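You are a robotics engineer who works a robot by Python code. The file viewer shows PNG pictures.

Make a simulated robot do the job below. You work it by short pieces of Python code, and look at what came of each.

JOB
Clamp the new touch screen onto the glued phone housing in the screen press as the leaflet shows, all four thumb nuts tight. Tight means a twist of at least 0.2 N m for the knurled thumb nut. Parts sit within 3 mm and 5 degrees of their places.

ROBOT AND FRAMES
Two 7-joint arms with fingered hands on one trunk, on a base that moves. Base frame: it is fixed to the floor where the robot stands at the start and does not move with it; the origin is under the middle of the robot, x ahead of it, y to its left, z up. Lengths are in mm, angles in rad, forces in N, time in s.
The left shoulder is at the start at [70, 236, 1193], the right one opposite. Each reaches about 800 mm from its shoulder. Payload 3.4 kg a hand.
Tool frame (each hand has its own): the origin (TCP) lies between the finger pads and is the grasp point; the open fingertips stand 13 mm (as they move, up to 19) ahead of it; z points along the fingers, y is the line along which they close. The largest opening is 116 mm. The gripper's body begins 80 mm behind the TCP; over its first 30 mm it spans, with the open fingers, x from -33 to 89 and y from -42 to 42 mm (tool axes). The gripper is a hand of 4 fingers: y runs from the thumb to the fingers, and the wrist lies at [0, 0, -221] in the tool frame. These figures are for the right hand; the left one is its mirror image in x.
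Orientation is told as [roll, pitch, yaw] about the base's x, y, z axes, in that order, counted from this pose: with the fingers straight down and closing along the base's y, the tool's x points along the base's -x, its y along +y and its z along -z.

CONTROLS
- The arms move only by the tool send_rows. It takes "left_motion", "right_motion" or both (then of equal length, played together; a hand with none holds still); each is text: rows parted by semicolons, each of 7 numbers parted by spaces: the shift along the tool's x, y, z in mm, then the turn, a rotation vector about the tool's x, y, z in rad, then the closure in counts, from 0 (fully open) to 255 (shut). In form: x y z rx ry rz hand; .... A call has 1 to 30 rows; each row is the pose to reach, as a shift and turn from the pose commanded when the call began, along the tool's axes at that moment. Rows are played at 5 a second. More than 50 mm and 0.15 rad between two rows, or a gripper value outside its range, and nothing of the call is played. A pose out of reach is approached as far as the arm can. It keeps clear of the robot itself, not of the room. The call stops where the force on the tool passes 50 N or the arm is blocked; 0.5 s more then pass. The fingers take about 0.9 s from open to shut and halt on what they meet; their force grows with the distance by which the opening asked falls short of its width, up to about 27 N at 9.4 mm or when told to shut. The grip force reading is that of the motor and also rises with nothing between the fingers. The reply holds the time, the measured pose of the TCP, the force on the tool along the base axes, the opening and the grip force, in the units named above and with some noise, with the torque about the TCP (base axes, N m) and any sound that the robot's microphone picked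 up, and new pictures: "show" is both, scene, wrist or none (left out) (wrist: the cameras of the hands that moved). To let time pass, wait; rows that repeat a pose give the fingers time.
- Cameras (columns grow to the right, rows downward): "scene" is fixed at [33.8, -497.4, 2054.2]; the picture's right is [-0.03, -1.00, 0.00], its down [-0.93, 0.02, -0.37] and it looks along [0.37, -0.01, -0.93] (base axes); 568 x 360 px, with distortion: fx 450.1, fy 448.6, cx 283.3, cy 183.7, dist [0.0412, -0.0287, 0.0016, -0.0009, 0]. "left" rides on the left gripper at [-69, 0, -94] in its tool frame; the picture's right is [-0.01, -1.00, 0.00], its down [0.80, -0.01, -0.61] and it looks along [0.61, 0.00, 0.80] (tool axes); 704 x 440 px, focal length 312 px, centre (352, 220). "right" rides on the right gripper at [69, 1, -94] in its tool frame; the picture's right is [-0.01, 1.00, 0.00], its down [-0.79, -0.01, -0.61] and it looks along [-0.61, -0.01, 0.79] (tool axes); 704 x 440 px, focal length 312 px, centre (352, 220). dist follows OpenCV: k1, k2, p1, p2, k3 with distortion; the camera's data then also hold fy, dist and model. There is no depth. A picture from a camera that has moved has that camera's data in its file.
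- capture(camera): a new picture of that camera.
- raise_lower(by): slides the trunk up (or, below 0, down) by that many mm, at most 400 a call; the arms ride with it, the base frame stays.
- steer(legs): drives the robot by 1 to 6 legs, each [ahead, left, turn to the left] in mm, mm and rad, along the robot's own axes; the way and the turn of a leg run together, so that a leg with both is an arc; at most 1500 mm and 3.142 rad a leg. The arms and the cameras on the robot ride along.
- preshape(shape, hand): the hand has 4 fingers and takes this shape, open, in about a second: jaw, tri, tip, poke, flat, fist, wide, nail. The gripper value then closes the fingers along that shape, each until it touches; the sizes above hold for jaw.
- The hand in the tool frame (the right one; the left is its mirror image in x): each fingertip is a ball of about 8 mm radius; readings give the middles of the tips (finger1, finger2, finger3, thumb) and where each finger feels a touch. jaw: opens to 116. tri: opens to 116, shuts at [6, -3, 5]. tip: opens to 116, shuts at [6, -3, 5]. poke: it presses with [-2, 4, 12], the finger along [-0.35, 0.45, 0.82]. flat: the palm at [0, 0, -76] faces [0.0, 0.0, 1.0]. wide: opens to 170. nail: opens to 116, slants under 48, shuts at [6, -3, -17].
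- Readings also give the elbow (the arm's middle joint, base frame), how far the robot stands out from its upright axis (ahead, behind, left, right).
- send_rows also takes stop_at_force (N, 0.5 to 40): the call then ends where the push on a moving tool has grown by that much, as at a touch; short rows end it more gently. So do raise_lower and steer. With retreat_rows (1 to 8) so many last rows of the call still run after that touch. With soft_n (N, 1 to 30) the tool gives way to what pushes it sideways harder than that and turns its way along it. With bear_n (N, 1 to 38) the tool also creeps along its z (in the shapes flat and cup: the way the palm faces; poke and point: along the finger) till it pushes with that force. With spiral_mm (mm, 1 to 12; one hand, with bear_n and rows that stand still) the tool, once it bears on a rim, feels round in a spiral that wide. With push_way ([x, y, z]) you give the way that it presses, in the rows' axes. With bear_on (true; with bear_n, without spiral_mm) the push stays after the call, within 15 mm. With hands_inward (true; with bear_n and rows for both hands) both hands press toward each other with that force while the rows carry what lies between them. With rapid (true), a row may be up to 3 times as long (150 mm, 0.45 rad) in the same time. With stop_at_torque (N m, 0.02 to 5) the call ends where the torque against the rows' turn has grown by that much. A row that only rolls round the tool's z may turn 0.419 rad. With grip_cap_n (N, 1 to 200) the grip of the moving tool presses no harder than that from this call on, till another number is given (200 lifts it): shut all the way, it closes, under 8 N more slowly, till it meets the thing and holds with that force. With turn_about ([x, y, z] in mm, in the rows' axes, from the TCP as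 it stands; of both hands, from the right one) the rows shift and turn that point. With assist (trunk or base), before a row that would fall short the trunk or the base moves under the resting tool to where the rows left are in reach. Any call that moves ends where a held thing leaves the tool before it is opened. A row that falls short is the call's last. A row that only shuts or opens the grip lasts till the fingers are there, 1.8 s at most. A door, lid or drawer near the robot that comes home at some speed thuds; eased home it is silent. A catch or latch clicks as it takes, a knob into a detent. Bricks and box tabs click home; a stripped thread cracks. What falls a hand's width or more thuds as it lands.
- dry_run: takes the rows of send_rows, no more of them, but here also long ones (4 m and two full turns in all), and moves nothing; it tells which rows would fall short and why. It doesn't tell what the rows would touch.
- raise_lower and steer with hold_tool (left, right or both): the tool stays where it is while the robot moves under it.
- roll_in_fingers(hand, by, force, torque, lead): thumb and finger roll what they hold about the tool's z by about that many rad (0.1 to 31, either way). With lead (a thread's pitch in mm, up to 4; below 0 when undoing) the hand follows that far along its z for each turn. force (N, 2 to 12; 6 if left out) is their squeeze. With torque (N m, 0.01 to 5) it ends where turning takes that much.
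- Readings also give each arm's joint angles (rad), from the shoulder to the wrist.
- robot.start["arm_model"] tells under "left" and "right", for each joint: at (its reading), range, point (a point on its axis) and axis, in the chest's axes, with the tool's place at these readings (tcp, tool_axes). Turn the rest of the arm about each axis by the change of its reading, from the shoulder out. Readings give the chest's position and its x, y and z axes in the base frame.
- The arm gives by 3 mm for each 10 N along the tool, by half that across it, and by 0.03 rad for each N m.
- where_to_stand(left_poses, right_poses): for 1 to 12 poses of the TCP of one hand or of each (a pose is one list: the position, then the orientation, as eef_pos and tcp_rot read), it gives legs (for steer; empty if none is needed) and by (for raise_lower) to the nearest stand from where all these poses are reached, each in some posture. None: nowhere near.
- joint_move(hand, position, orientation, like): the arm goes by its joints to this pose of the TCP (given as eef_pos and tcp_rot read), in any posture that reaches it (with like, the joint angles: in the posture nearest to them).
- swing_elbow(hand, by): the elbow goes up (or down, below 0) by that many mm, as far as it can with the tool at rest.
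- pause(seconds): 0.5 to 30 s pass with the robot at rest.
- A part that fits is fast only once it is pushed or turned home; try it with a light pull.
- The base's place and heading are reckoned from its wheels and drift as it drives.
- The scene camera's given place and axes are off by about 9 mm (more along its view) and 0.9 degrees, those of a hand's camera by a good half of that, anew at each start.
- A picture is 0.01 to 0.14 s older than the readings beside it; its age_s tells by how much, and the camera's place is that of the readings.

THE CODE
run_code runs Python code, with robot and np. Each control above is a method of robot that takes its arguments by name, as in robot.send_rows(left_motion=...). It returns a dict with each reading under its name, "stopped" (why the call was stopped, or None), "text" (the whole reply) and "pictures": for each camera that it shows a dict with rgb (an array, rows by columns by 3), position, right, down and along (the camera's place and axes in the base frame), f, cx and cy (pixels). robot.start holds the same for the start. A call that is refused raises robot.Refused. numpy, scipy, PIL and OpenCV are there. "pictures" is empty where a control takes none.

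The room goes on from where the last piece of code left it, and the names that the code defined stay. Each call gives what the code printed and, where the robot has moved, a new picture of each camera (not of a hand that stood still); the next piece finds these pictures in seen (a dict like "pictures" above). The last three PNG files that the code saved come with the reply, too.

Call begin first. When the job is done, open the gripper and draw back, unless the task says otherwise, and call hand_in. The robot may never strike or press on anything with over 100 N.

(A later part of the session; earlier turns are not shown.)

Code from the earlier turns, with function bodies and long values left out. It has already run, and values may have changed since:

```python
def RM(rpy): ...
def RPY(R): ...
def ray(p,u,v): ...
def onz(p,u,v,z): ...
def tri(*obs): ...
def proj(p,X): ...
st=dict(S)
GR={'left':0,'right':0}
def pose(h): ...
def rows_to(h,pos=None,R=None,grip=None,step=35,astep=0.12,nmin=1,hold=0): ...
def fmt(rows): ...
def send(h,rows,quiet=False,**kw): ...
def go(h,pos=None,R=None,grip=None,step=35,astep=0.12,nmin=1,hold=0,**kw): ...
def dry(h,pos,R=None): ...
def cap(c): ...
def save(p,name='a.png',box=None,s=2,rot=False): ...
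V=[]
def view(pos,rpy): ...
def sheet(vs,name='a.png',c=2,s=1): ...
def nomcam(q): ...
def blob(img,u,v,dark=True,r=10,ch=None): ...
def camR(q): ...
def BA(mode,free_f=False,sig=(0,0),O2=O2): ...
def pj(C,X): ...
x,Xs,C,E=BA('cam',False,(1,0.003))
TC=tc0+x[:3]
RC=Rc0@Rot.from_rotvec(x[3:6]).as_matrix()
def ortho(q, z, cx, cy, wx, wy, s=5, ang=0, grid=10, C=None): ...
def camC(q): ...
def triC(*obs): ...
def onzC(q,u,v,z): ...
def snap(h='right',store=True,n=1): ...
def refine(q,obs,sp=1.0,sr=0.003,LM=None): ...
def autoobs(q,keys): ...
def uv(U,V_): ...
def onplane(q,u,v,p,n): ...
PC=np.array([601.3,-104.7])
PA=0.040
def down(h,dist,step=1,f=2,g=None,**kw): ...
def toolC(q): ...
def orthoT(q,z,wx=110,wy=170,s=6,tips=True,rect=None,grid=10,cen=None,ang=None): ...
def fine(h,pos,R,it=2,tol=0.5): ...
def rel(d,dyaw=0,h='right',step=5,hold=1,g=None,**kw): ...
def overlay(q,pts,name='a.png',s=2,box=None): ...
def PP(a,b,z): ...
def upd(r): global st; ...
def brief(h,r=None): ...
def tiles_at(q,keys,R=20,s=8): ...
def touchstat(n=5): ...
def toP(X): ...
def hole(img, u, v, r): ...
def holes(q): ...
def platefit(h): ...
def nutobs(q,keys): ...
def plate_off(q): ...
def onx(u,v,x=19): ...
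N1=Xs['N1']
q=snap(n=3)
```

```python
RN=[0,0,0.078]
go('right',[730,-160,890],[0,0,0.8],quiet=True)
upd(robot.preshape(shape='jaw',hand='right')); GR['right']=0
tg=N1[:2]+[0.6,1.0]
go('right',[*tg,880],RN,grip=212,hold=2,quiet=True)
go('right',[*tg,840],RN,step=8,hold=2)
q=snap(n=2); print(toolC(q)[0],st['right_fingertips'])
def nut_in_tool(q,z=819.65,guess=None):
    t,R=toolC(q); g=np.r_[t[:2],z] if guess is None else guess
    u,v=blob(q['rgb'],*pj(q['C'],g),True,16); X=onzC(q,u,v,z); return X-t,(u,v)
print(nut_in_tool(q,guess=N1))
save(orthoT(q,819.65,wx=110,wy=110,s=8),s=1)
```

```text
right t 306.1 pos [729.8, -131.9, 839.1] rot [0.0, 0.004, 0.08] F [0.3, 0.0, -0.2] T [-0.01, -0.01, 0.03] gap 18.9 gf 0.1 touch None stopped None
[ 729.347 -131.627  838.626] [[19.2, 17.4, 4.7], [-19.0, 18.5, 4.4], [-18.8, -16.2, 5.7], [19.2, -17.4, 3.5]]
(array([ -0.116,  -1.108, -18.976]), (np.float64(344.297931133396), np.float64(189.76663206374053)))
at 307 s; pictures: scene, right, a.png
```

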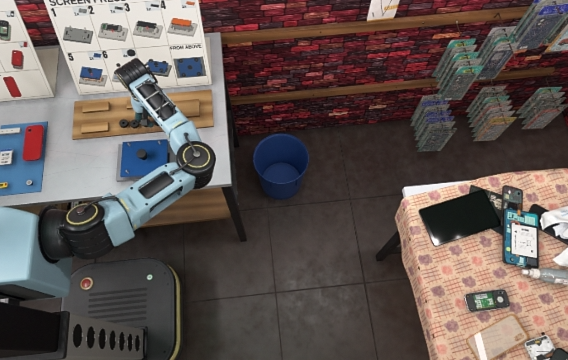

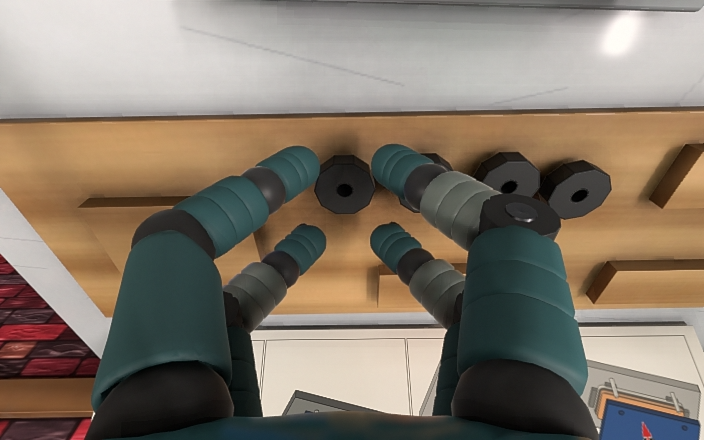

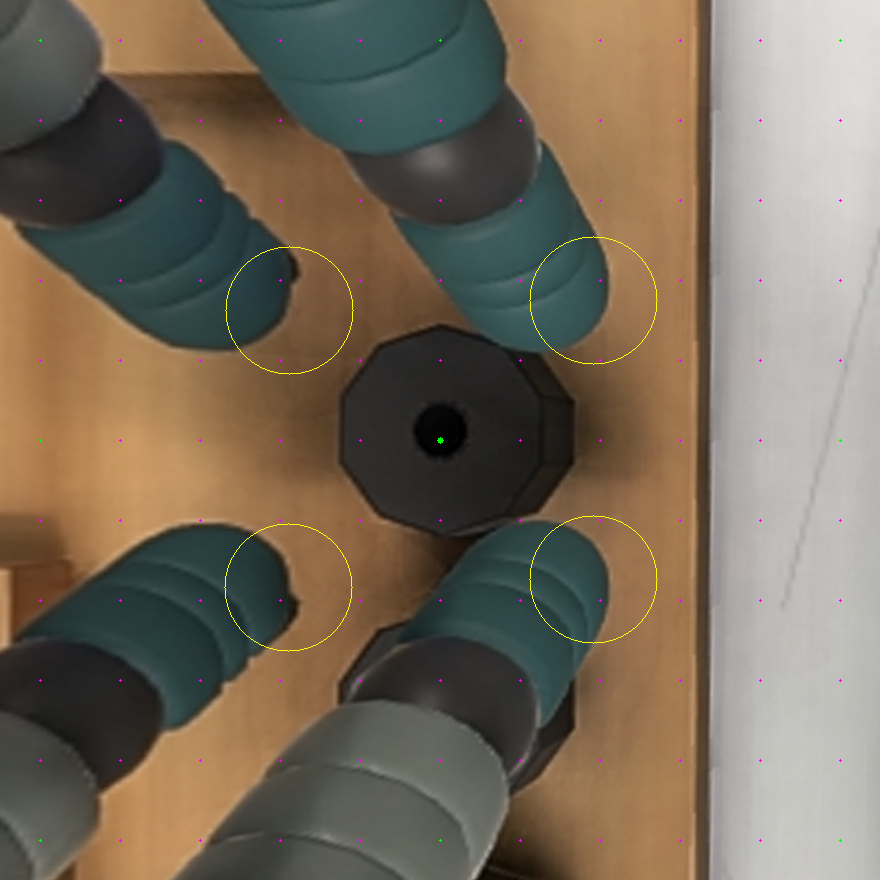

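```python
r=rel([0,-1.1,-9],step=3,hold=2,stop_at_force=4)
q0=snap(); z=(toolC(q0)[0][2]+st['right_eef_pos'][2])/2; d,_=nut_in_tool(q0); print(d)
r=rel([d[0],d[1],822.8-z],step=1.5,stop_at_force=4,hold=2)
q0=snap(); print(toolC(q0)[0],nut_in_tool(q0))
r=send('right',[[0]*6+[g] for g in (225,235,245,255,255,255)],grip_cap_n=200)
touchstat(3)
qg=snap(n=2); print(nut_in_tool(qg)); save(qg,box=(230,100,470,290),s=5)
```

```text
right t 308.0 pos [731.0, -133.0, 829.1] rot [0.0, 0.004, 0.08] F [-0.7, 0.1, 0.3] T [-0.01, 0.03, 0.01] gap 18.9 gf 0.0 touch None stopped None
[-1.072 -0.008 -7.877]
right t 309.9 pos [730.2, -132.1, 823.1] rot [0.0, 0.004, 0.08] F [0.0, -0.7, 0.9] T [-0.02, 0.0, -0.01] gap 18.9 gf 0.0 touch None stopped None
[ 729.359 -133.337  822.566] (array([-0.024, -0.032, -2.916]), (np.float64(346.6273794938704), np.float64(211.6041605539172)))
right t 313.0 pos [730.1, -132.1, 823.5] rot [0.0, 0.004, 0.08] F [0.3, 0.8, -0.6] T [0.0, 0.0, -0.02] gap 3.9 gf 26.7 touch None stopped stopped in row 6 (right hand): the held thing left the tool; the commanded pose is now the measured one
right t 314.5 pos [730.3, -131.4, 824.7] rot [0.0, 0.004, 0.08] F [-0.1, 0.6, -1.0] T [-0.01, 0.04, 0.0] gap 0.0 gf 27.6 touch None stopped None
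tips [[18.9, 2.1, 2.6], [-19.2, 5.2, 3.0], [-19.0, -1.6, 3.5], [18.8, -5.6, 3.2]]
code36:13: RuntimeWarning: Mean of empty slice
  if T: print('touch mean',np.nanmean(T,0).round(1).tolist())
touch mean [[13.2, -0.5, 3.7], [nan, nan, nan], [nan, nan, nan], [13.7, -2.5, 4.1]]
(array([-0.318, -0.452, -4.632]), (np.float64(345.6464560727004), np.float64(208.42691500010758)))
at 315 s; pictures: scene, right, a.png
```

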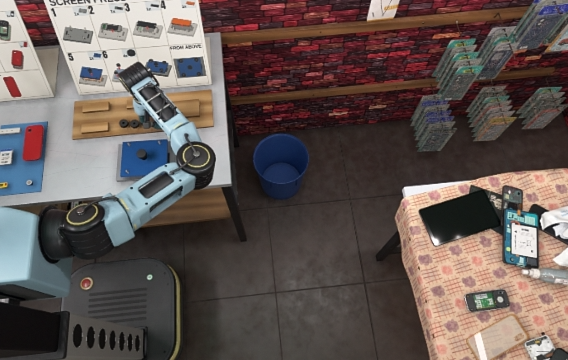

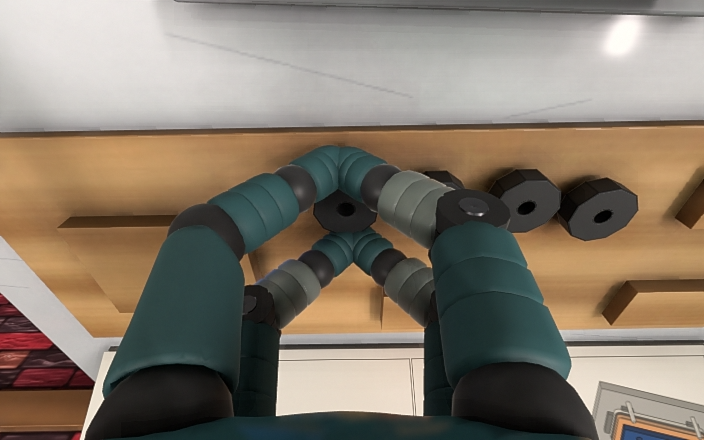

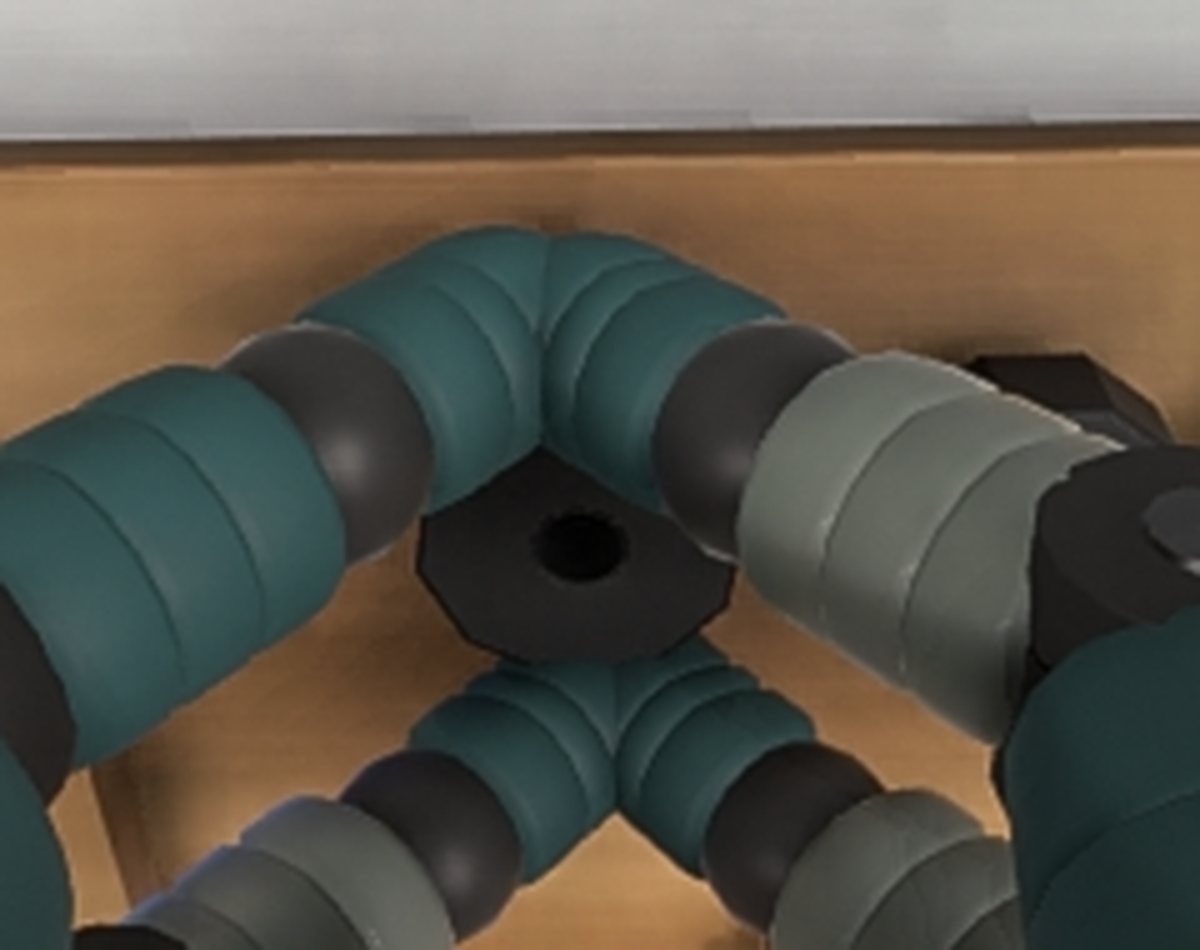

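```python
qr=[v for v in V if abs(v['tp'][1]+207.8)<1.5 and abs(v['tp'][0]-755.5)<1.5][-1]
r=send('right',[[0]*6+[205]]*3)
rel([0,0,40],step=6,quiet=True)
go('right',[735,-85,885],[0,0.3,0.078],grip=60,hold=2)
q=snap(n=3); qn=q
print('riser',onzC(qr,276,143,814.5),onzC(qr,372,131,814.5))
refine(q,nutobs(q,['N2','N3']))
for k in ('N1','N2','N3','N4'): print(k,onzC(q,*blob(q['rgb'],*pj(q['C'],Xs[k]),True,13),819.65)-Xs[k])
save(ortho(q,819.65,735,-85,90,230,s=6,ang=0),s=1)
```

```text
right t 316.4 pos [730.3, -131.4, 824.7] rot [0.0, 0.004, 0.08] F [-0.2, 0.5, 1.1] T [0.01, 0.01, 0.01] gap 24.1 gf 0.1 touch None stopped None
right t 319.6 pos [735.0, -86.5, 884.2] rot [-0.001, 0.297, 0.078] F [0.6, 0.3, -0.7] T [0.04, 0.01, -0.03] gap 88.5 gf 0.0 touch None stopped None
riser [ 802.194 -176.253  814.5  ] [ 745.647 -178.521  814.5  ]
refine [-0.027  0.29  -0.265  0.    -0.    -0.   ] res [ 0.077 -0.027 -0.062  0.022]
N1 [-2.484 -0.961 -0.102]
N2 [ 0.05  -0.038  0.007]
N3 [-0.032  0.013  0.028]
N4 [-0.03   0.088  0.076]
at 320 s; pictures: scene, right, a.png
```

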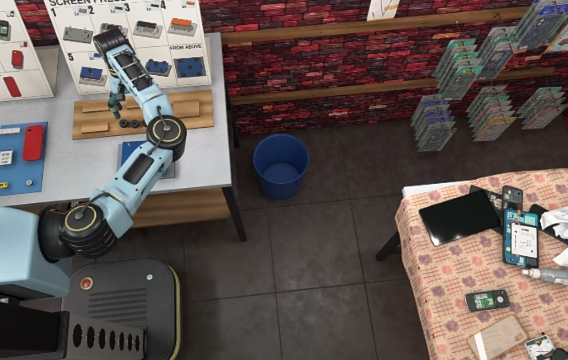

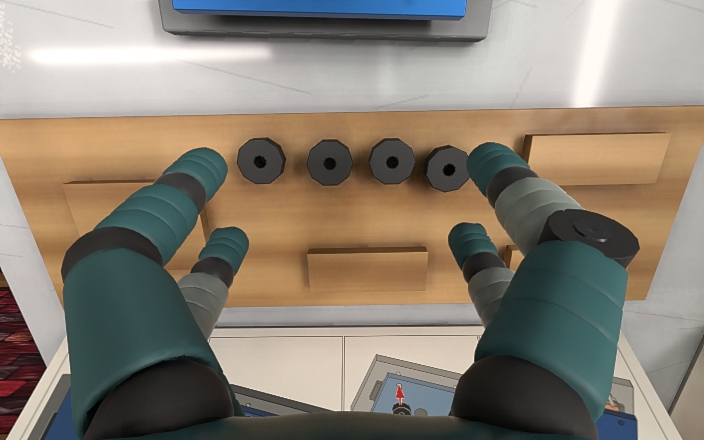

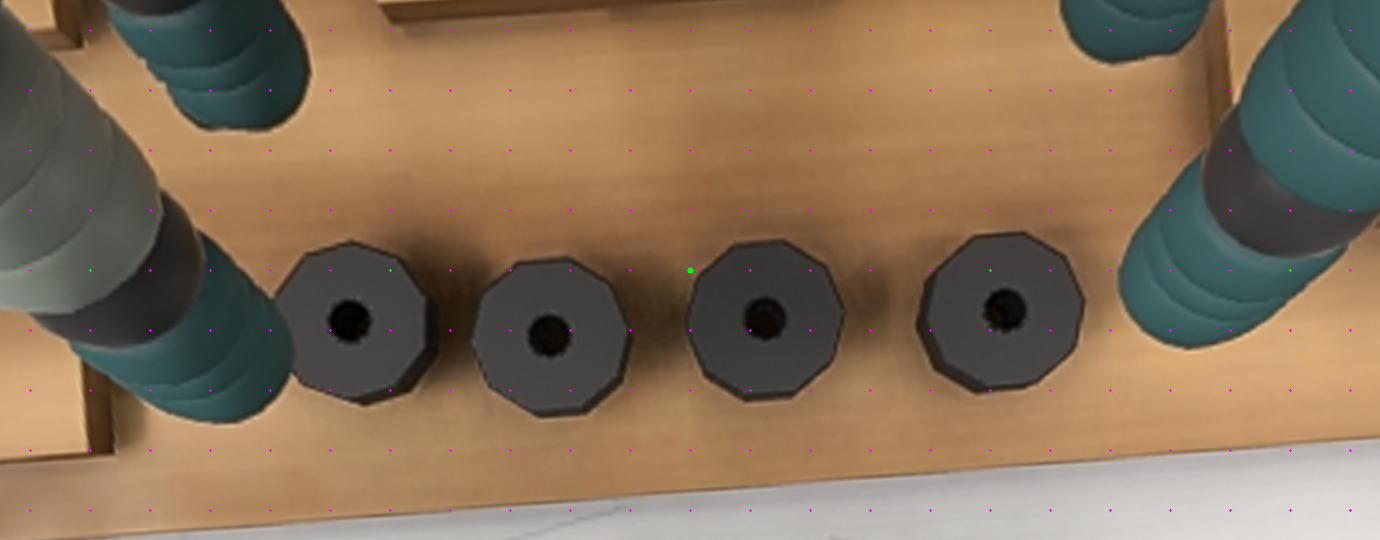

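```python
Xs['N1']=onzC(q,*blob(q['rgb'],*pj(q['C'],Xs['N1']),True,13),819.65)
GP=np.array([19.,0,0])
def tcpfor(xy,z,yaw): return np.r_[xy[:2],z]-RM([0,0,yaw])@GP
def goG(xy,z,yaw,**kw): return go('right',tcpfor(xy,z,yaw),[0,0,yaw],**kw)
def nut_off(q,z=819.65,guess=None):
    t,R=toolC(q); G=t+R@GP; g=np.r_[G[:2],z] if guess is None else guess
    u,v=blob(q['rgb'],*pj(q['C'],g),True,18); X=onzC(q,u,v,z); return X-G,(u,v)
OFF=np.array([0.6,1.0])
go('right',[725,-140,890],[0,0,-1.0],quiet=True,grip=187)
yaw=-2.15
goG(Xs['N1'][:2]+OFF,880,yaw,quiet=True,hold=1)
goG(Xs['N1'][:2]+OFF,842,yaw,step=8,hold=2)
q=snap(n=2); print(nut_off(q,guess=Xs['N1']),st['right_fingertips'],st['right_joint angles'])
save(orthoT(q,819.65,wx=110,wy=110,s=8),s=1)
```

```text
right t 326.6 pos [716.7, -149.3, 842.7] rot [0.004, 0.001, -2.154] F [1.2, 0.6, -0.4] T [0.01, 0.02, 0.02] gap 30.6 gf 0.0 touch None stopped None
(array([  1.425,  -2.783, -23.302]), (np.float64(352.08988545296785), np.float64(148.32579038536923))) [[18.5, 22.9, 4.8], [-19.2, 23.2, 5.4], [-19.3, -22.6, 5.7], [17.8, -22.5, 5.2]] [1.176, 1.07, -1.241, 1.707, 1.379, -1.571, 1.257]
at 327 s; pictures: scene, right, a.png
```

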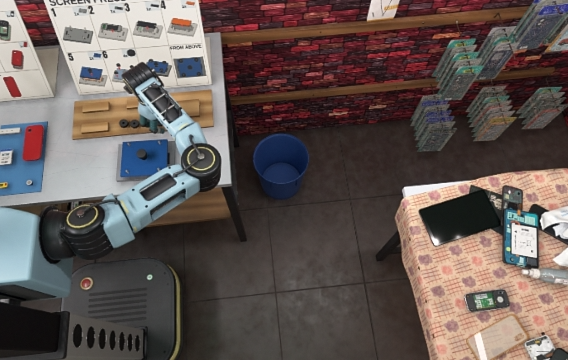

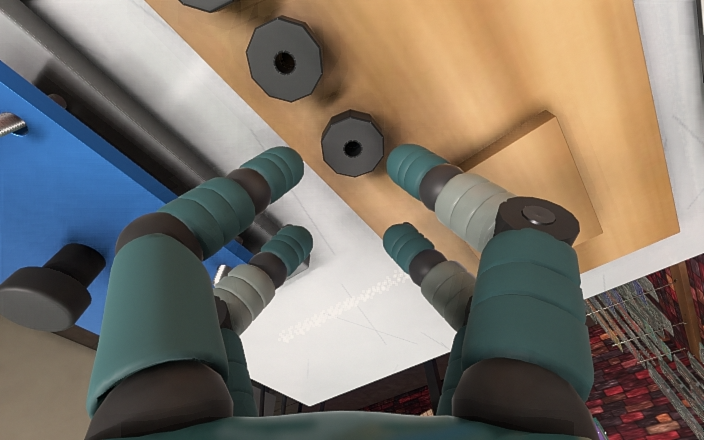

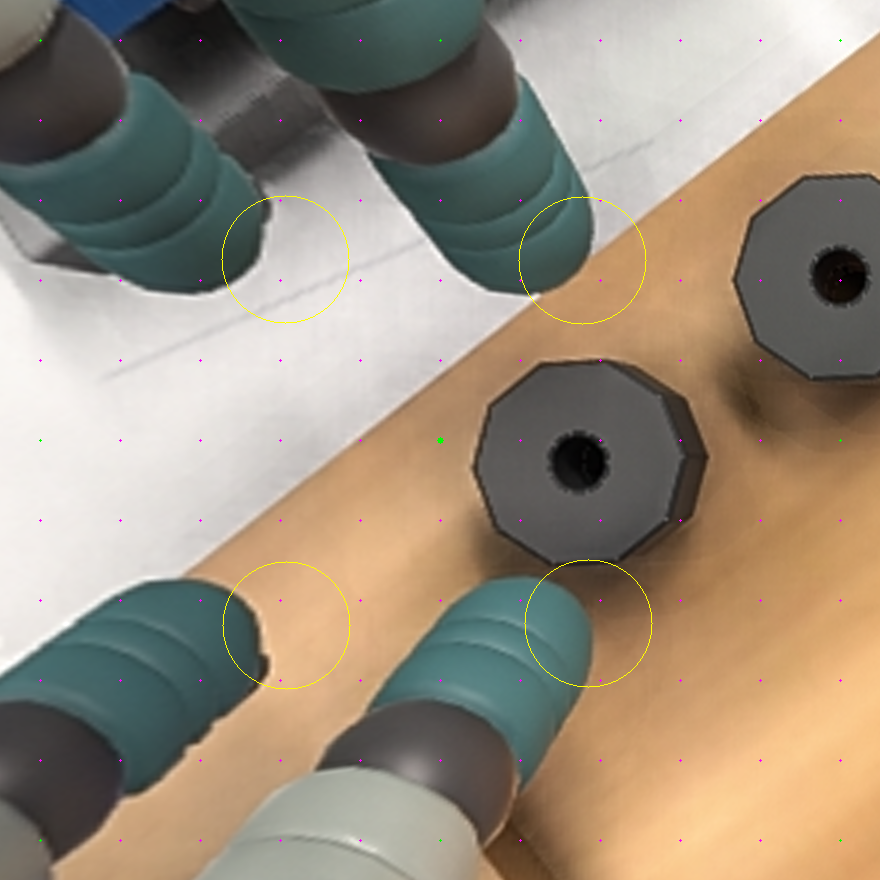

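```python
def descend_on_nut(q,guess,ztarget=822.8,dyaw=0):
    d,_=nut_off(q,guess=guess)
    z=(toolC(q)[0][2]+st['right_eef_pos'][2])/2
    rel([d[0],d[1],831-z],dyaw=dyaw,step=3,hold=2,stop_at_force=4)
    q=snap(); d,_=nut_off(q); z=(toolC(q)[0][2]+st['right_eef_pos'][2])/2; print(d)
    rel([d[0],d[1],ztarget-z],step=1.5,stop_at_force=4,hold=2)
    q=snap(); d,_=nut_off(q); print('before closing',toolC(q)[0],d)
    if np.hypot(d[0],d[1])>0.9:
        rel([d[0],d[1],0],hold=2); q=snap(); d,_=nut_off(q); print('again',toolC(q)[0],d)
    return q
q0=descend_on_nut(q,Xs['N1'],dyaw=0.03)
r=send('right',[[0]*6+[g] for g in (195,203,215,222,222,222)],grip_cap_n=10)
touchstat(3)
qg=snap(n=2); print(nut_off(qg))
rel([0,0,6],step=1.5)
q=snap(n=2); brief('right')
sheet([k['rgb'][90:250,250:450] for k in (q0,qg,q)],c=3,s=2.5)
```

```text
right t 328.7 pos [717.7, -151.6, 832.0] rot [0.001, 0.0, -2.126] F [0.7, -0.6, 1.0] T [-0.02, -0.01, 0.02] gap 30.6 gf 0.1 touch None stopped None
[  1.175  -0.561 -11.458]
right t 331.0 pos [720.0, -153.1, 820.9] rot [0.001, 0.002, -2.126] F [0.0, -0.2, -0.2] T [0.02, 0.01, 0.0] gap 30.6 gf 0.0 touch None stopped None
before closing [ 719.233 -154.13   822.145] [-0.964  0.276 -2.51 ]
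right t 332.2 pos [718.6, -154.7, 822.5] rot [0.001, 0.002, -2.126] F [0.1, 0.3, -0.2] T [0.01, 0.02, 0.02] gap 30.6 gf 0.1 touch None stopped None
again [ 717.561 -153.643  823.018] [-0.067  0.106 -3.418]
right t 334.3 pos [718.6, -154.7, 822.4] rot [0.001, 0.002, -2.126] F [0.2, 0.0, -0.2] T [-0.02, 0.0, 0.0] gap 21.7 gf 10.2 touch [[18.2, 13.3, 4.5], None, None, [19.2, -13.7, 4.5]] stopped None
right t 335.2 pos [718.6, -154.7, 822.4] rot [0.001, 0.002, -2.126] F [-0.2, 0.1, -0.1] T [0.01, 0.03, 0.0] gap 21.7 gf 9.7 touch [[18.5, 13.1, 3.9], None, None, [19.3, -12.2, 3.2]] stopped None
tips [[18.6, 17.9, 4.0], [-19.7, 7.0, 0.6], [-18.8, -5.5, -0.2], [17.8, -17.9, 4.1]]
touch mean [[18.1, 13.0, 4.1], [nan, nan, nan], [nan, nan, nan], [18.6, -12.8, 3.6]]
(array([-0.259,  0.135, -3.318]), (np.float64(344.5229339245875), np.float64(168.09894783995043)))
right t 336.9 pos [719.0, -152.6, 827.1] rot [0.001, 0.0, -2.126] F [-0.1, 0.0, 0.0] T [-0.02, 0.01, -0.03] gap 21.7 gf 9.7 touch [[18.1, 13.1, 3.8], None, None, [19.5, -13.0, 3.7]] stopped None
right t 337.4 pos [718.0, -152.3, 828.4] rot [0.001, 0.0, -2.126] F [0.5, -0.5, 0.5] T [-0.01, -0.03, 0.01] gap 21.7 gf 9.5 touch [[18.1, 13.1, 3.8], None, None, [19.2, -13.0, 3.7]] stopped None
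at 337 s; pictures: scene, right, a.png
```

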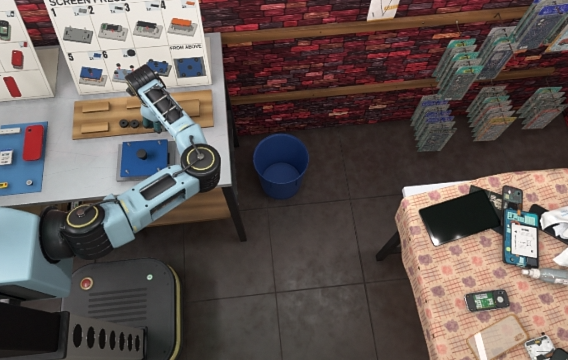

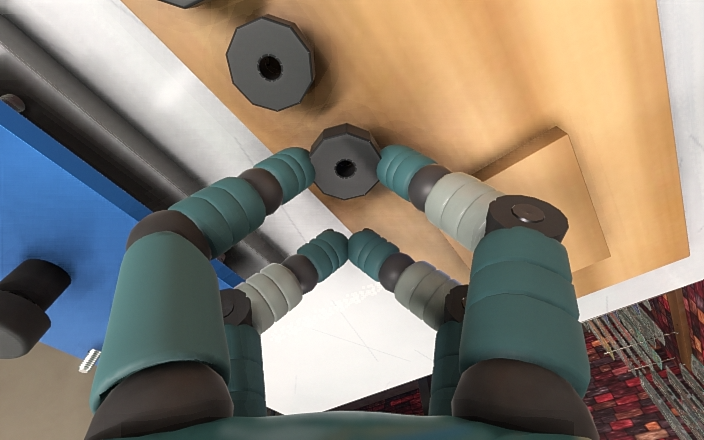

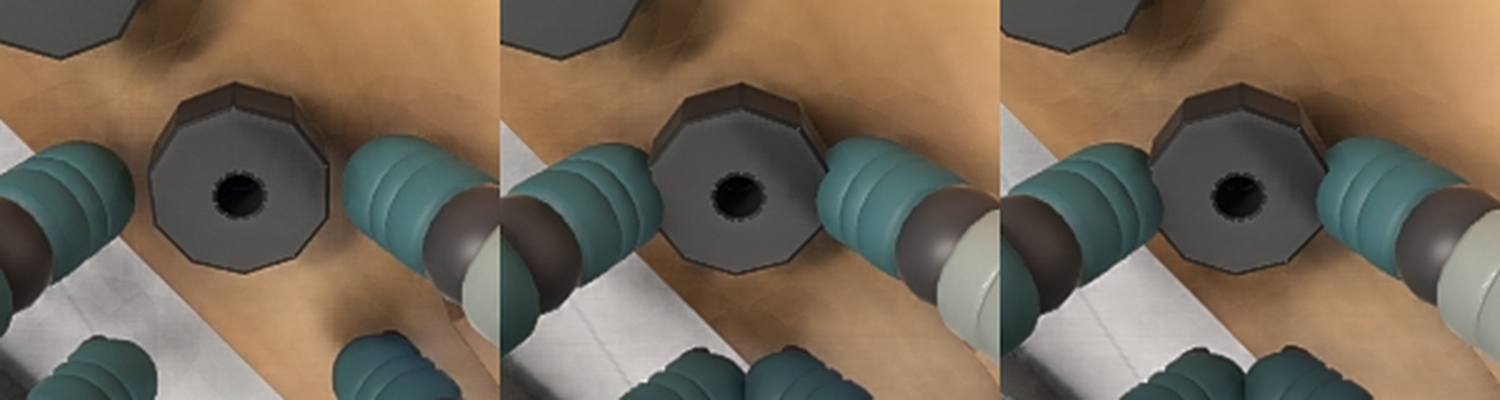

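```python
rel([0,0,60],step=10,quiet=True)
qq=snap()
go('right',[690,-150,900],[0,0,-0.6],quiet=True)
yaw=1.0
goG(Xs['SFR'][:2]+OFF,900,yaw,hold=2)
q=snap(n=2); print(toolC(q)[0],blob(q['rgb'],345,168,True,18))
overlay(q,[Xs[k] for k in ('SFR','SNR','SFL','SNL','N2','N3','N4')],s=2); save(qq,'b.png',s=1)
```

```text
right t 346.2 pos [658.3, -132.3, 900.1] rot [0.0, -0.002, 0.999] F [0.6, 0.4, -0.2] T [0.04, 0.01, -0.01] gap 21.0 gf 9.8 touch [[17.8, 12.5, 4.2], None, None, [18.7, -12.5, 3.6]] stopped None
[ 657.461 -132.49   902.319] (343.65369600116753, 167.69221577641565)
at 347 s; pictures: scene, right, a.png, b.png
```

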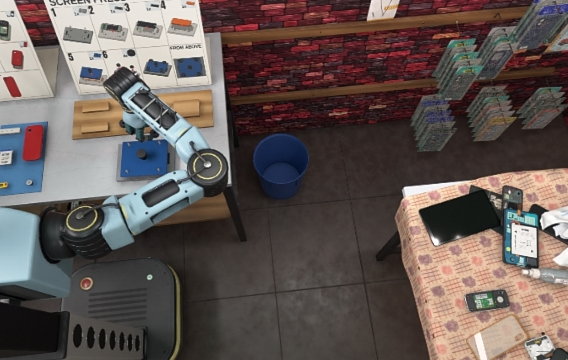

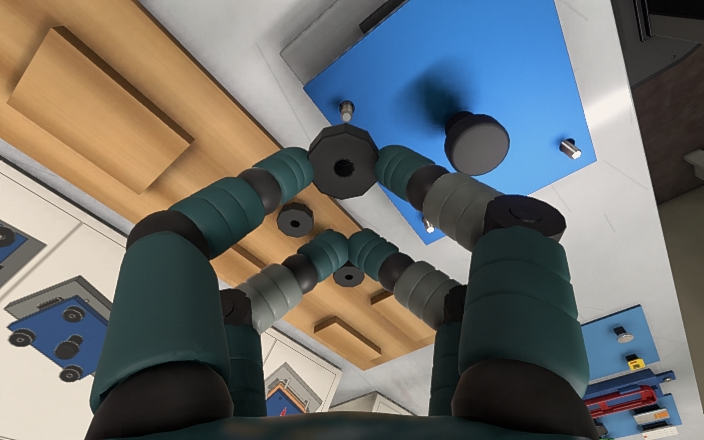

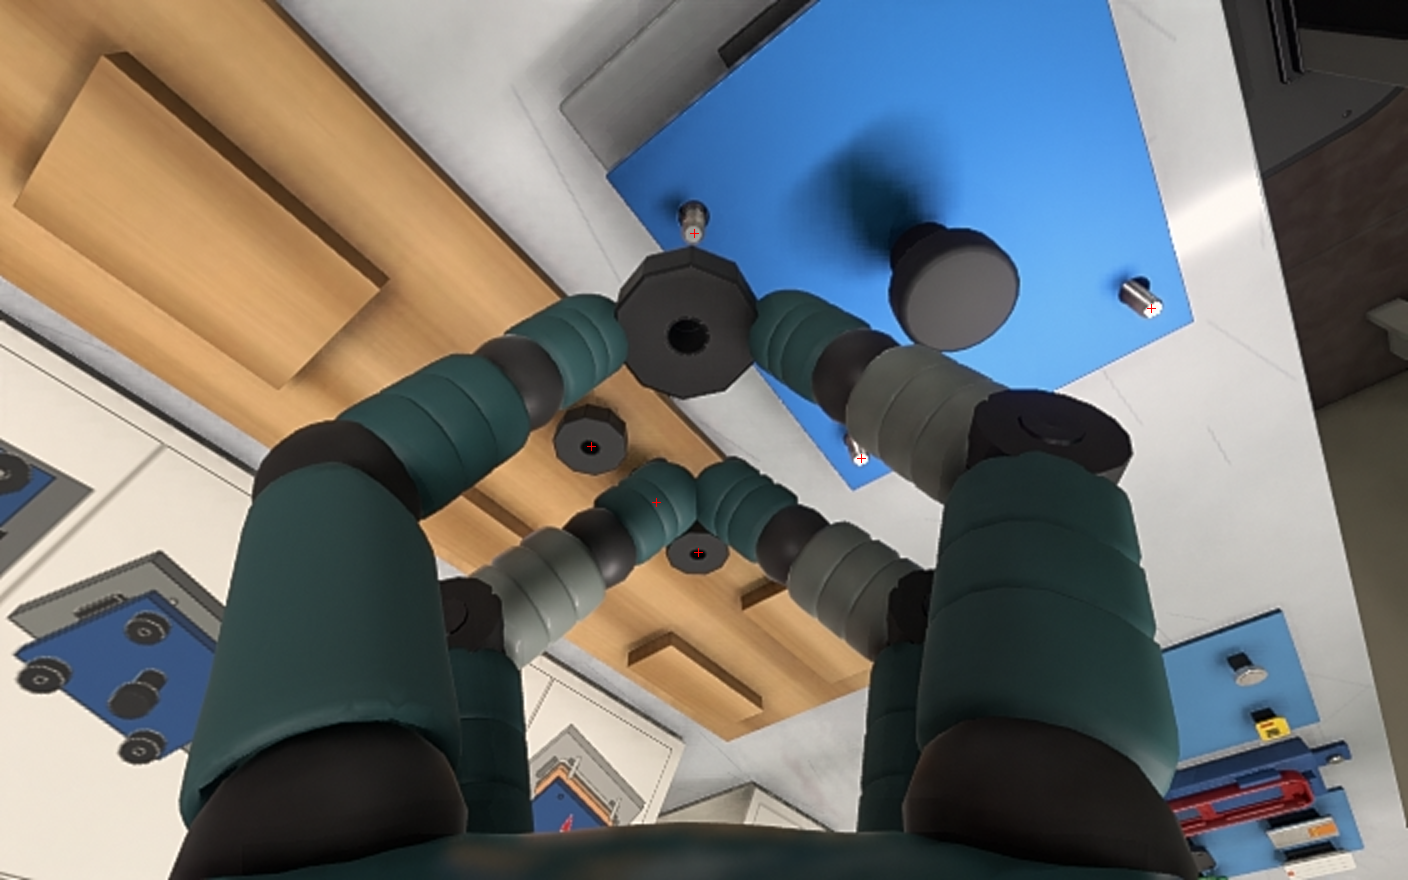

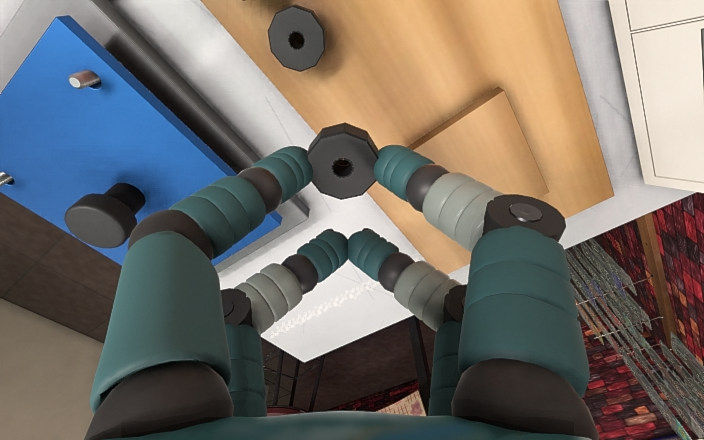

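```python
def held_nut(q,zt=3.4,g=(345,168)):
    u,v=blob(q['rgb'],*g,True,18); d=RC@np.array([(u-351.5)/311.6,(v-219.5)/311.6,1]); return TC+d*(zt-TC[2])/d[2]
def nut_vs_stud(q,k,zt=3.4):
    n=held_nut(q,zt); t,R=toolC(q); b=t+R@(n+[0,0,14.7]); print('nut in tool',n,'stud - nut bottom',Xs[k]-b); return Xs[k]-b
d=nut_vs_stud(q,'SFR')
rel([d[0],d[1],d[2]+8],step=6,hold=2,stop_at_force=4)
q=snap(n=2); d=nut_vs_stud(q,'SFR')
sheet(tiles_at(q,['SNL','SFL','N2','N4'],R=12,s=10),'b.png',c=4)
```

```text
nut in tool [19.095 -0.601  3.4  ] stud - nut bottom [ -0.593   0.947 -40.287]
right t 348.5 pos [655.9, -130.3, 868.5] rot [0.0, -0.002, 0.997] F [0.6, 0.9, 0.9] T [-0.01, 0.01, 0.01] gap 21.0 gf 10.1 touch [[17.6, 11.9, 4.0], None, None, [19.3, -12.8, 4.3]] stopped None
nut in tool [19.083 -0.602  3.4  ] stud - nut bottom [-0.433 -0.2   -6.472]
at 349 s; pictures: scene, right, b.png
```

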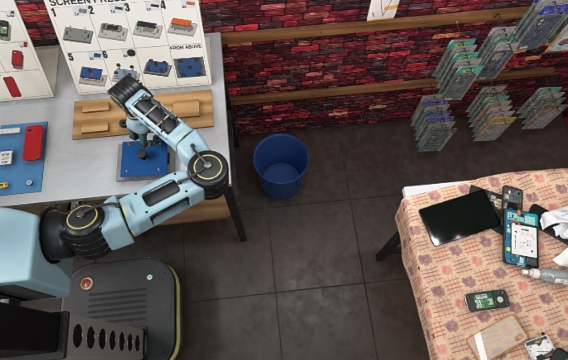

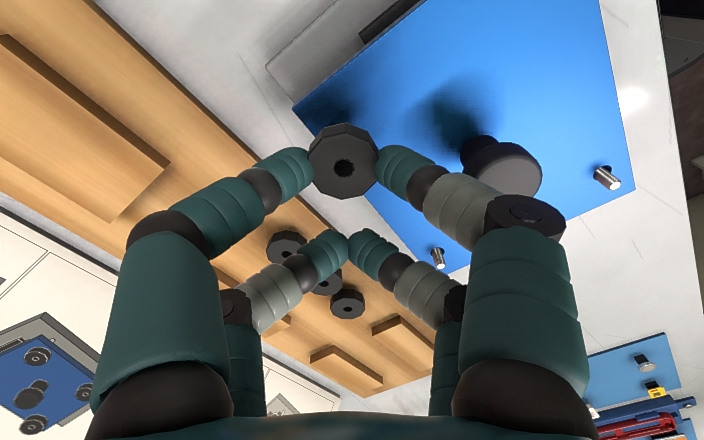

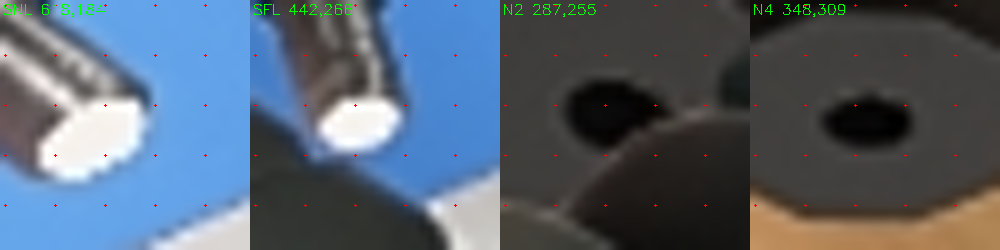

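```python
refine(q,dict(SNL=(614.8,185.4),SFL=(440.5,265.9),N4=(347.3,308.7),N2=(286,254)),sp=0.8,sr=0.002)
d=nut_vs_stud(q,'SFR')
rel([d[0],d[1],-3],step=1,hold=2,stop_at_force=3)
r=down('right',12,0.6,2.5)
q=snap(n=2); brief('right'); d=nut_vs_stud(q,'SFR')
sheet(tiles_at(q,['SNL','SFL','N2','N4'],R=12,s=10),'b.png',c=4)
```

```text
refine [-0.819 -0.088  0.669  0.001 -0.001  0.002] res [ 0.08  -0.157 -0.133 -0.078 -0.161  0.131  0.239  0.204]
nut in tool [19.083 -0.602  3.4  ] stud - nut bottom [ 0.326 -0.101 -7.118]
right t 350.4 pos [657.5, -130.3, 865.5] rot [0.002, -0.002, 0.997] F [-1.0, -0.3, -0.1] T [0.01, 0.01, -0.02] gap 21.0 gf 10.2 touch [[18.4, 11.4, 3.4], None, None, [19.1, -12.9, 3.4]] stopped None
right t 354.7 pos [657.3, -129.7, 852.6] rot [0.0, -0.002, 0.997] F [0.3, -0.2, -1.1] T [0.01, 0.01, 0.01] gap 21.2 gf 10.3 touch [[18.3, 11.4, 4.0], None, None, [18.3, -13.2, 4.0]] stopped None
right t 355.2 pos [657.3, -129.8, 852.4] rot [0.0, -0.002, 0.997] F [0.0, -0.5, 0.5] T [-0.02, 0.0, -0.02] gap 21.2 gf 9.5 touch [[17.5, 11.7, 4.2], None, None, [18.9, -12.8, 3.7]] stopped None
nut in tool [19.16  -0.607  3.4  ] stud - nut bottom [-0.697 -0.762  7.054]
at 355 s; pictures: scene, right, b.png
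```

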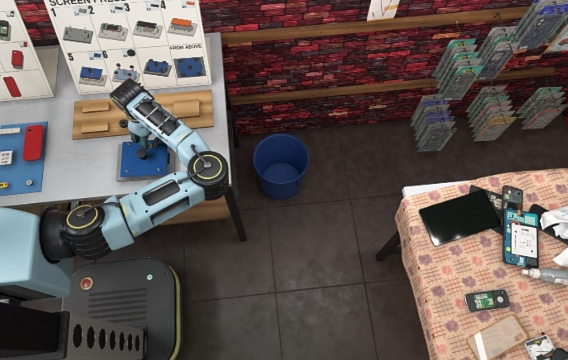

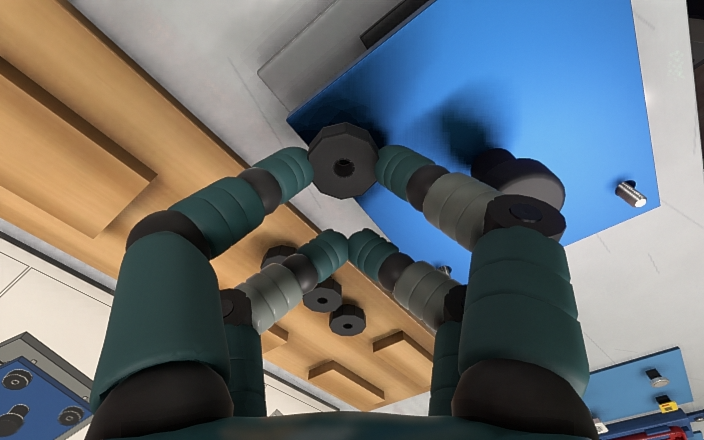

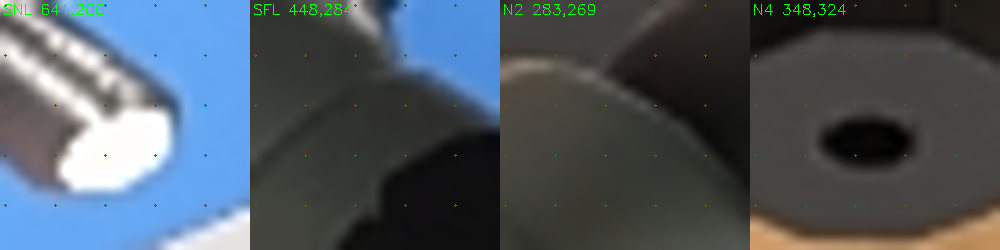

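```python
r=down('right',6,0.4,2.5)
upd(robot.pause(seconds=0.6)); print(st['right_mean force'])
q=snap(n=2); brief('right'); d=nut_vs_stud(q,'SFR')
sheet(tiles_at(q,['SNL','N3','N4',(344,168)],R=15,s=10),'b.png',c=4)
```

```text
right t 356.9 pos [657.4, -129.8, 852.8] rot [0.0, -0.001, 0.997] F [0.1, -1.3, 2.2] T [-0.07, 0.0, 0.03] gap 21.6 gf 9.7 touch [[18.4, 12.2, 4.1], None, None, [19.0, -13.3, 4.0]] stopped stopped in row 6 (right hand): the force on the tool changed by as much as was asked; the commanded pose now lies on the row's line, as far along as the tool got
[0.28, 0.6, 1.98]
right t 358.0 pos [657.4, -130.2, 852.9] rot [0.0, -0.001, 0.997] F [0.1, 1.1, 1.6] T [-0.01, 0.0, -0.01] gap 21.6 gf 10.3 touch [[17.4, 11.9, 3.6], None, None, [19.4, -13.3, 3.8]] stopped None
nut in tool [18.564 -0.621  3.4  ] stud - nut bottom [-0.716 -0.879  7.387]
at 358 s; pictures: scene, b.png
```

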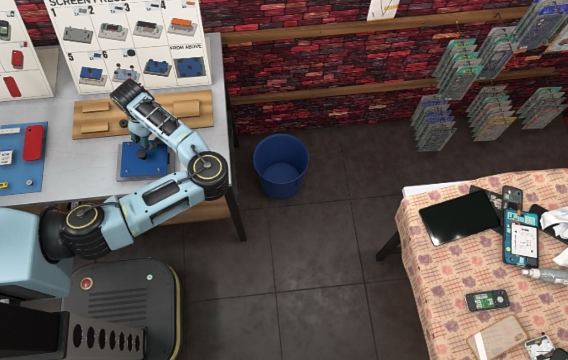

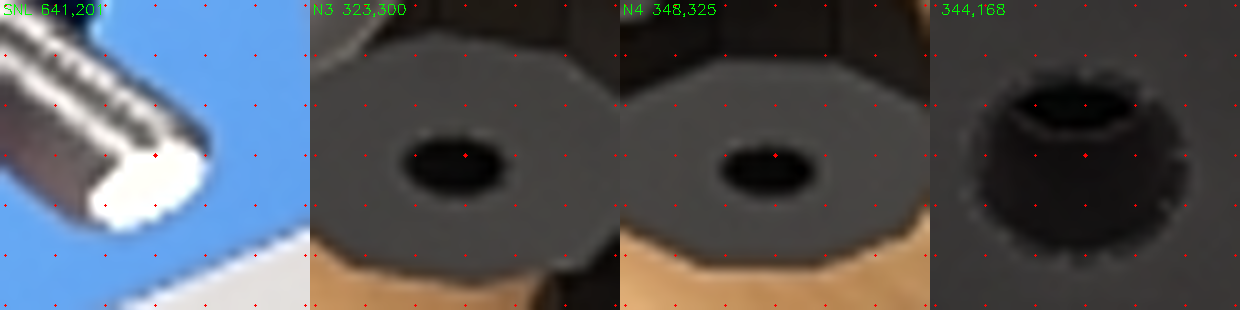

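```python
NP=np.array([18.9,-0.6,0])
def nut_torque():
    p,R=pose('right'); r=R@NP/1000; F=np.array(st.get('right_mean force') or st['right_force']); T=np.array(st['right_torque'])
    return (T-np.cross(r,F))[2]
def turn(ang,step=0.14,dz=0,hold=1,**kw):
    n=int(np.ceil(abs(ang)/step)); g=GR['right']
    rows=[[0,0,dz*i/n,0,0,ang*i/n,g] for i in range(1,n+1)]; rows+=[rows[-1]]*hold
    r=send('right',rows,turn_about=list(NP),**kw); return r
def status(n=3):
    T=[];F=[]
    for i in range(n):
        upd(robot.pause(seconds=0.5)); T.append(nut_torque()); F.append(st['right_mean force'])
    p,R=pose('right'); print('  pinch point',p+R@NP,'yaw',st['right_tcp_rot'][2],'F',np.mean(F,0),'torque about nut %.3f'%np.mean(T),'j7',st['right_joint angles'][6])
    return np.mean(T)
status()
r=turn(1.0,bear_n=2,stop_at_torque=0.15)
status()
q=snap(n=2); print(held_nut(q)); save(q,box=(150,40,550,300),s=3)
```

```text
pinch point [ 647.645 -146.399  852.881] yaw 0.997 F [0.4   1.673 1.563] torque about nut 0.003 j7 -1.733
right t 361.7 pos [667.2, -146.6, 853.3] rot [-0.001, 0.004, -0.001] F [2.4, 0.1, 1.4] T [0.01, 0.04, 0.04] gap 21.3 gf 9.5 touch [[17.9, 12.2, 4.8], None, None, [18.4, -13.7, 3.8]] stopped None
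  pinch point [ 648.3   -147.1    853.376] yaw 0.0 F [ 2.187 -0.727  1.717] torque about nut 0.042 j7 -0.798
[18.177 -0.654  3.4  ]
at 364 s; pictures: scene, right, a.png
```

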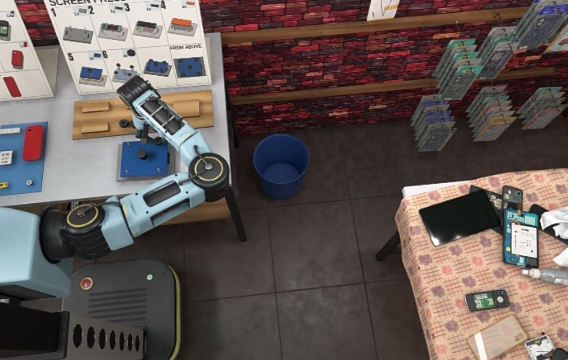

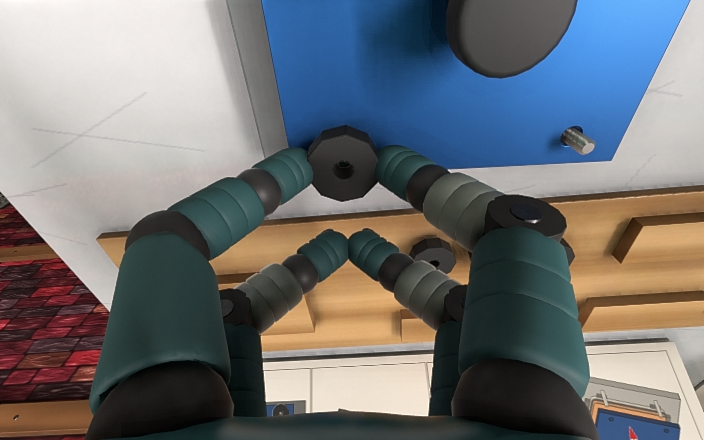

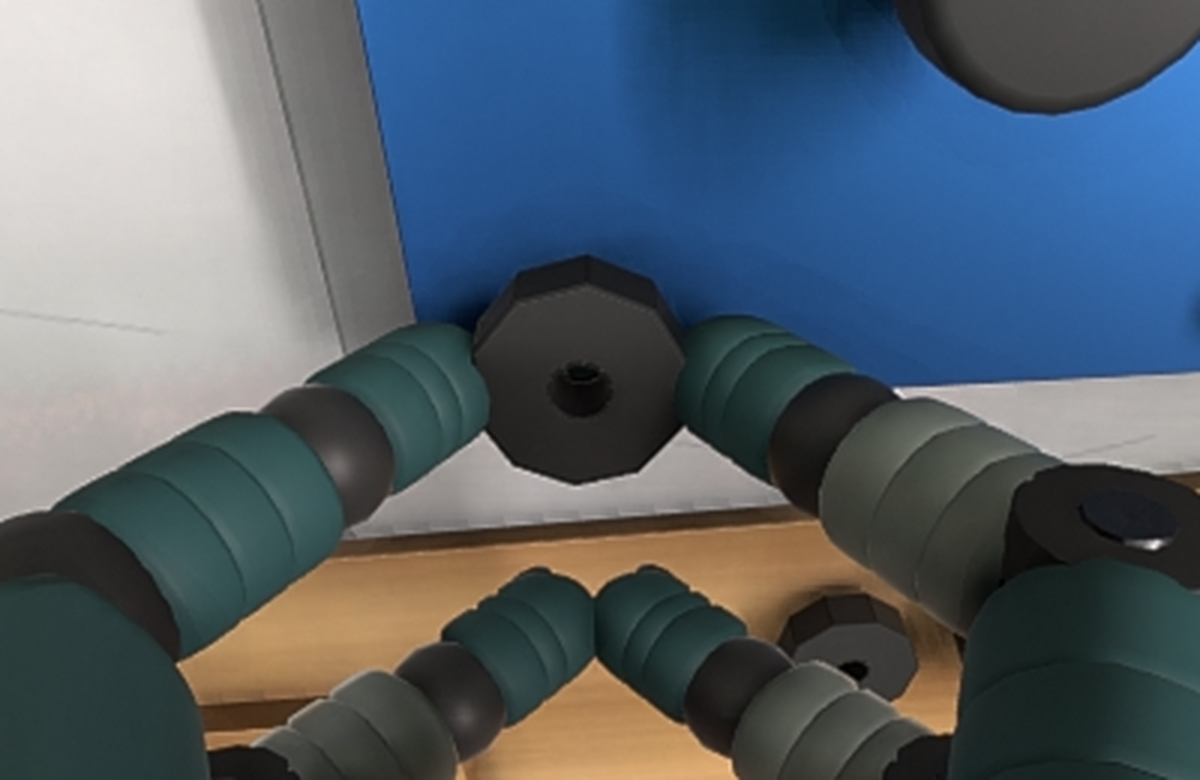

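```python
NP=np.array([18.1,-0.6,0])
rel([0.5,-0.2,0],hold=1,quiet=True)
r=turn(1.25,bear_n=2,stop_at_torque=0.12)
status()
if not r['stopped']:
    r=turn(1.25,bear_n=2,stop_at_torque=0.12)
    status()
q=snap(n=2); print(held_nut(q)); save(q,box=(150,40,550,300),s=3)
```

```text
right t 366.9 pos [653.1, -164.4, 852.5] rot [-0.002, 0.004, -1.249] F [-0.5, -2.6, 1.5] T [0.02, 0.01, 0.06] gap 21.7 gf 9.0 touch [[17.3, 11.5, 3.8], None, None, [19.3, -12.8, 4.4]] stopped None
  pinch point [ 646.872 -147.432  852.673] yaw -1.247 F [-0.03  -2.85   2.067] torque about nut 0.025 j7 0.415
right t 371.0 pos [633.2, -159.2, 852.5] rot [-0.004, 0.004, -2.498] F [-3.9, -0.1, 1.9] T [0.02, -0.02, 0.07] gap 21.4 gf 10.2 touch [[18.3, 11.4, 3.7], None, None, [18.8, -13.9, 3.5]] stopped None
  pinch point [ 647.319 -147.959  852.475] yaw -2.498 F [-3.663 -0.817  1.983] torque about nut 0.020 j7 1.707
[17.373 -1.394  3.4  ]
at 374 s; pictures: scene, right, a.png
```

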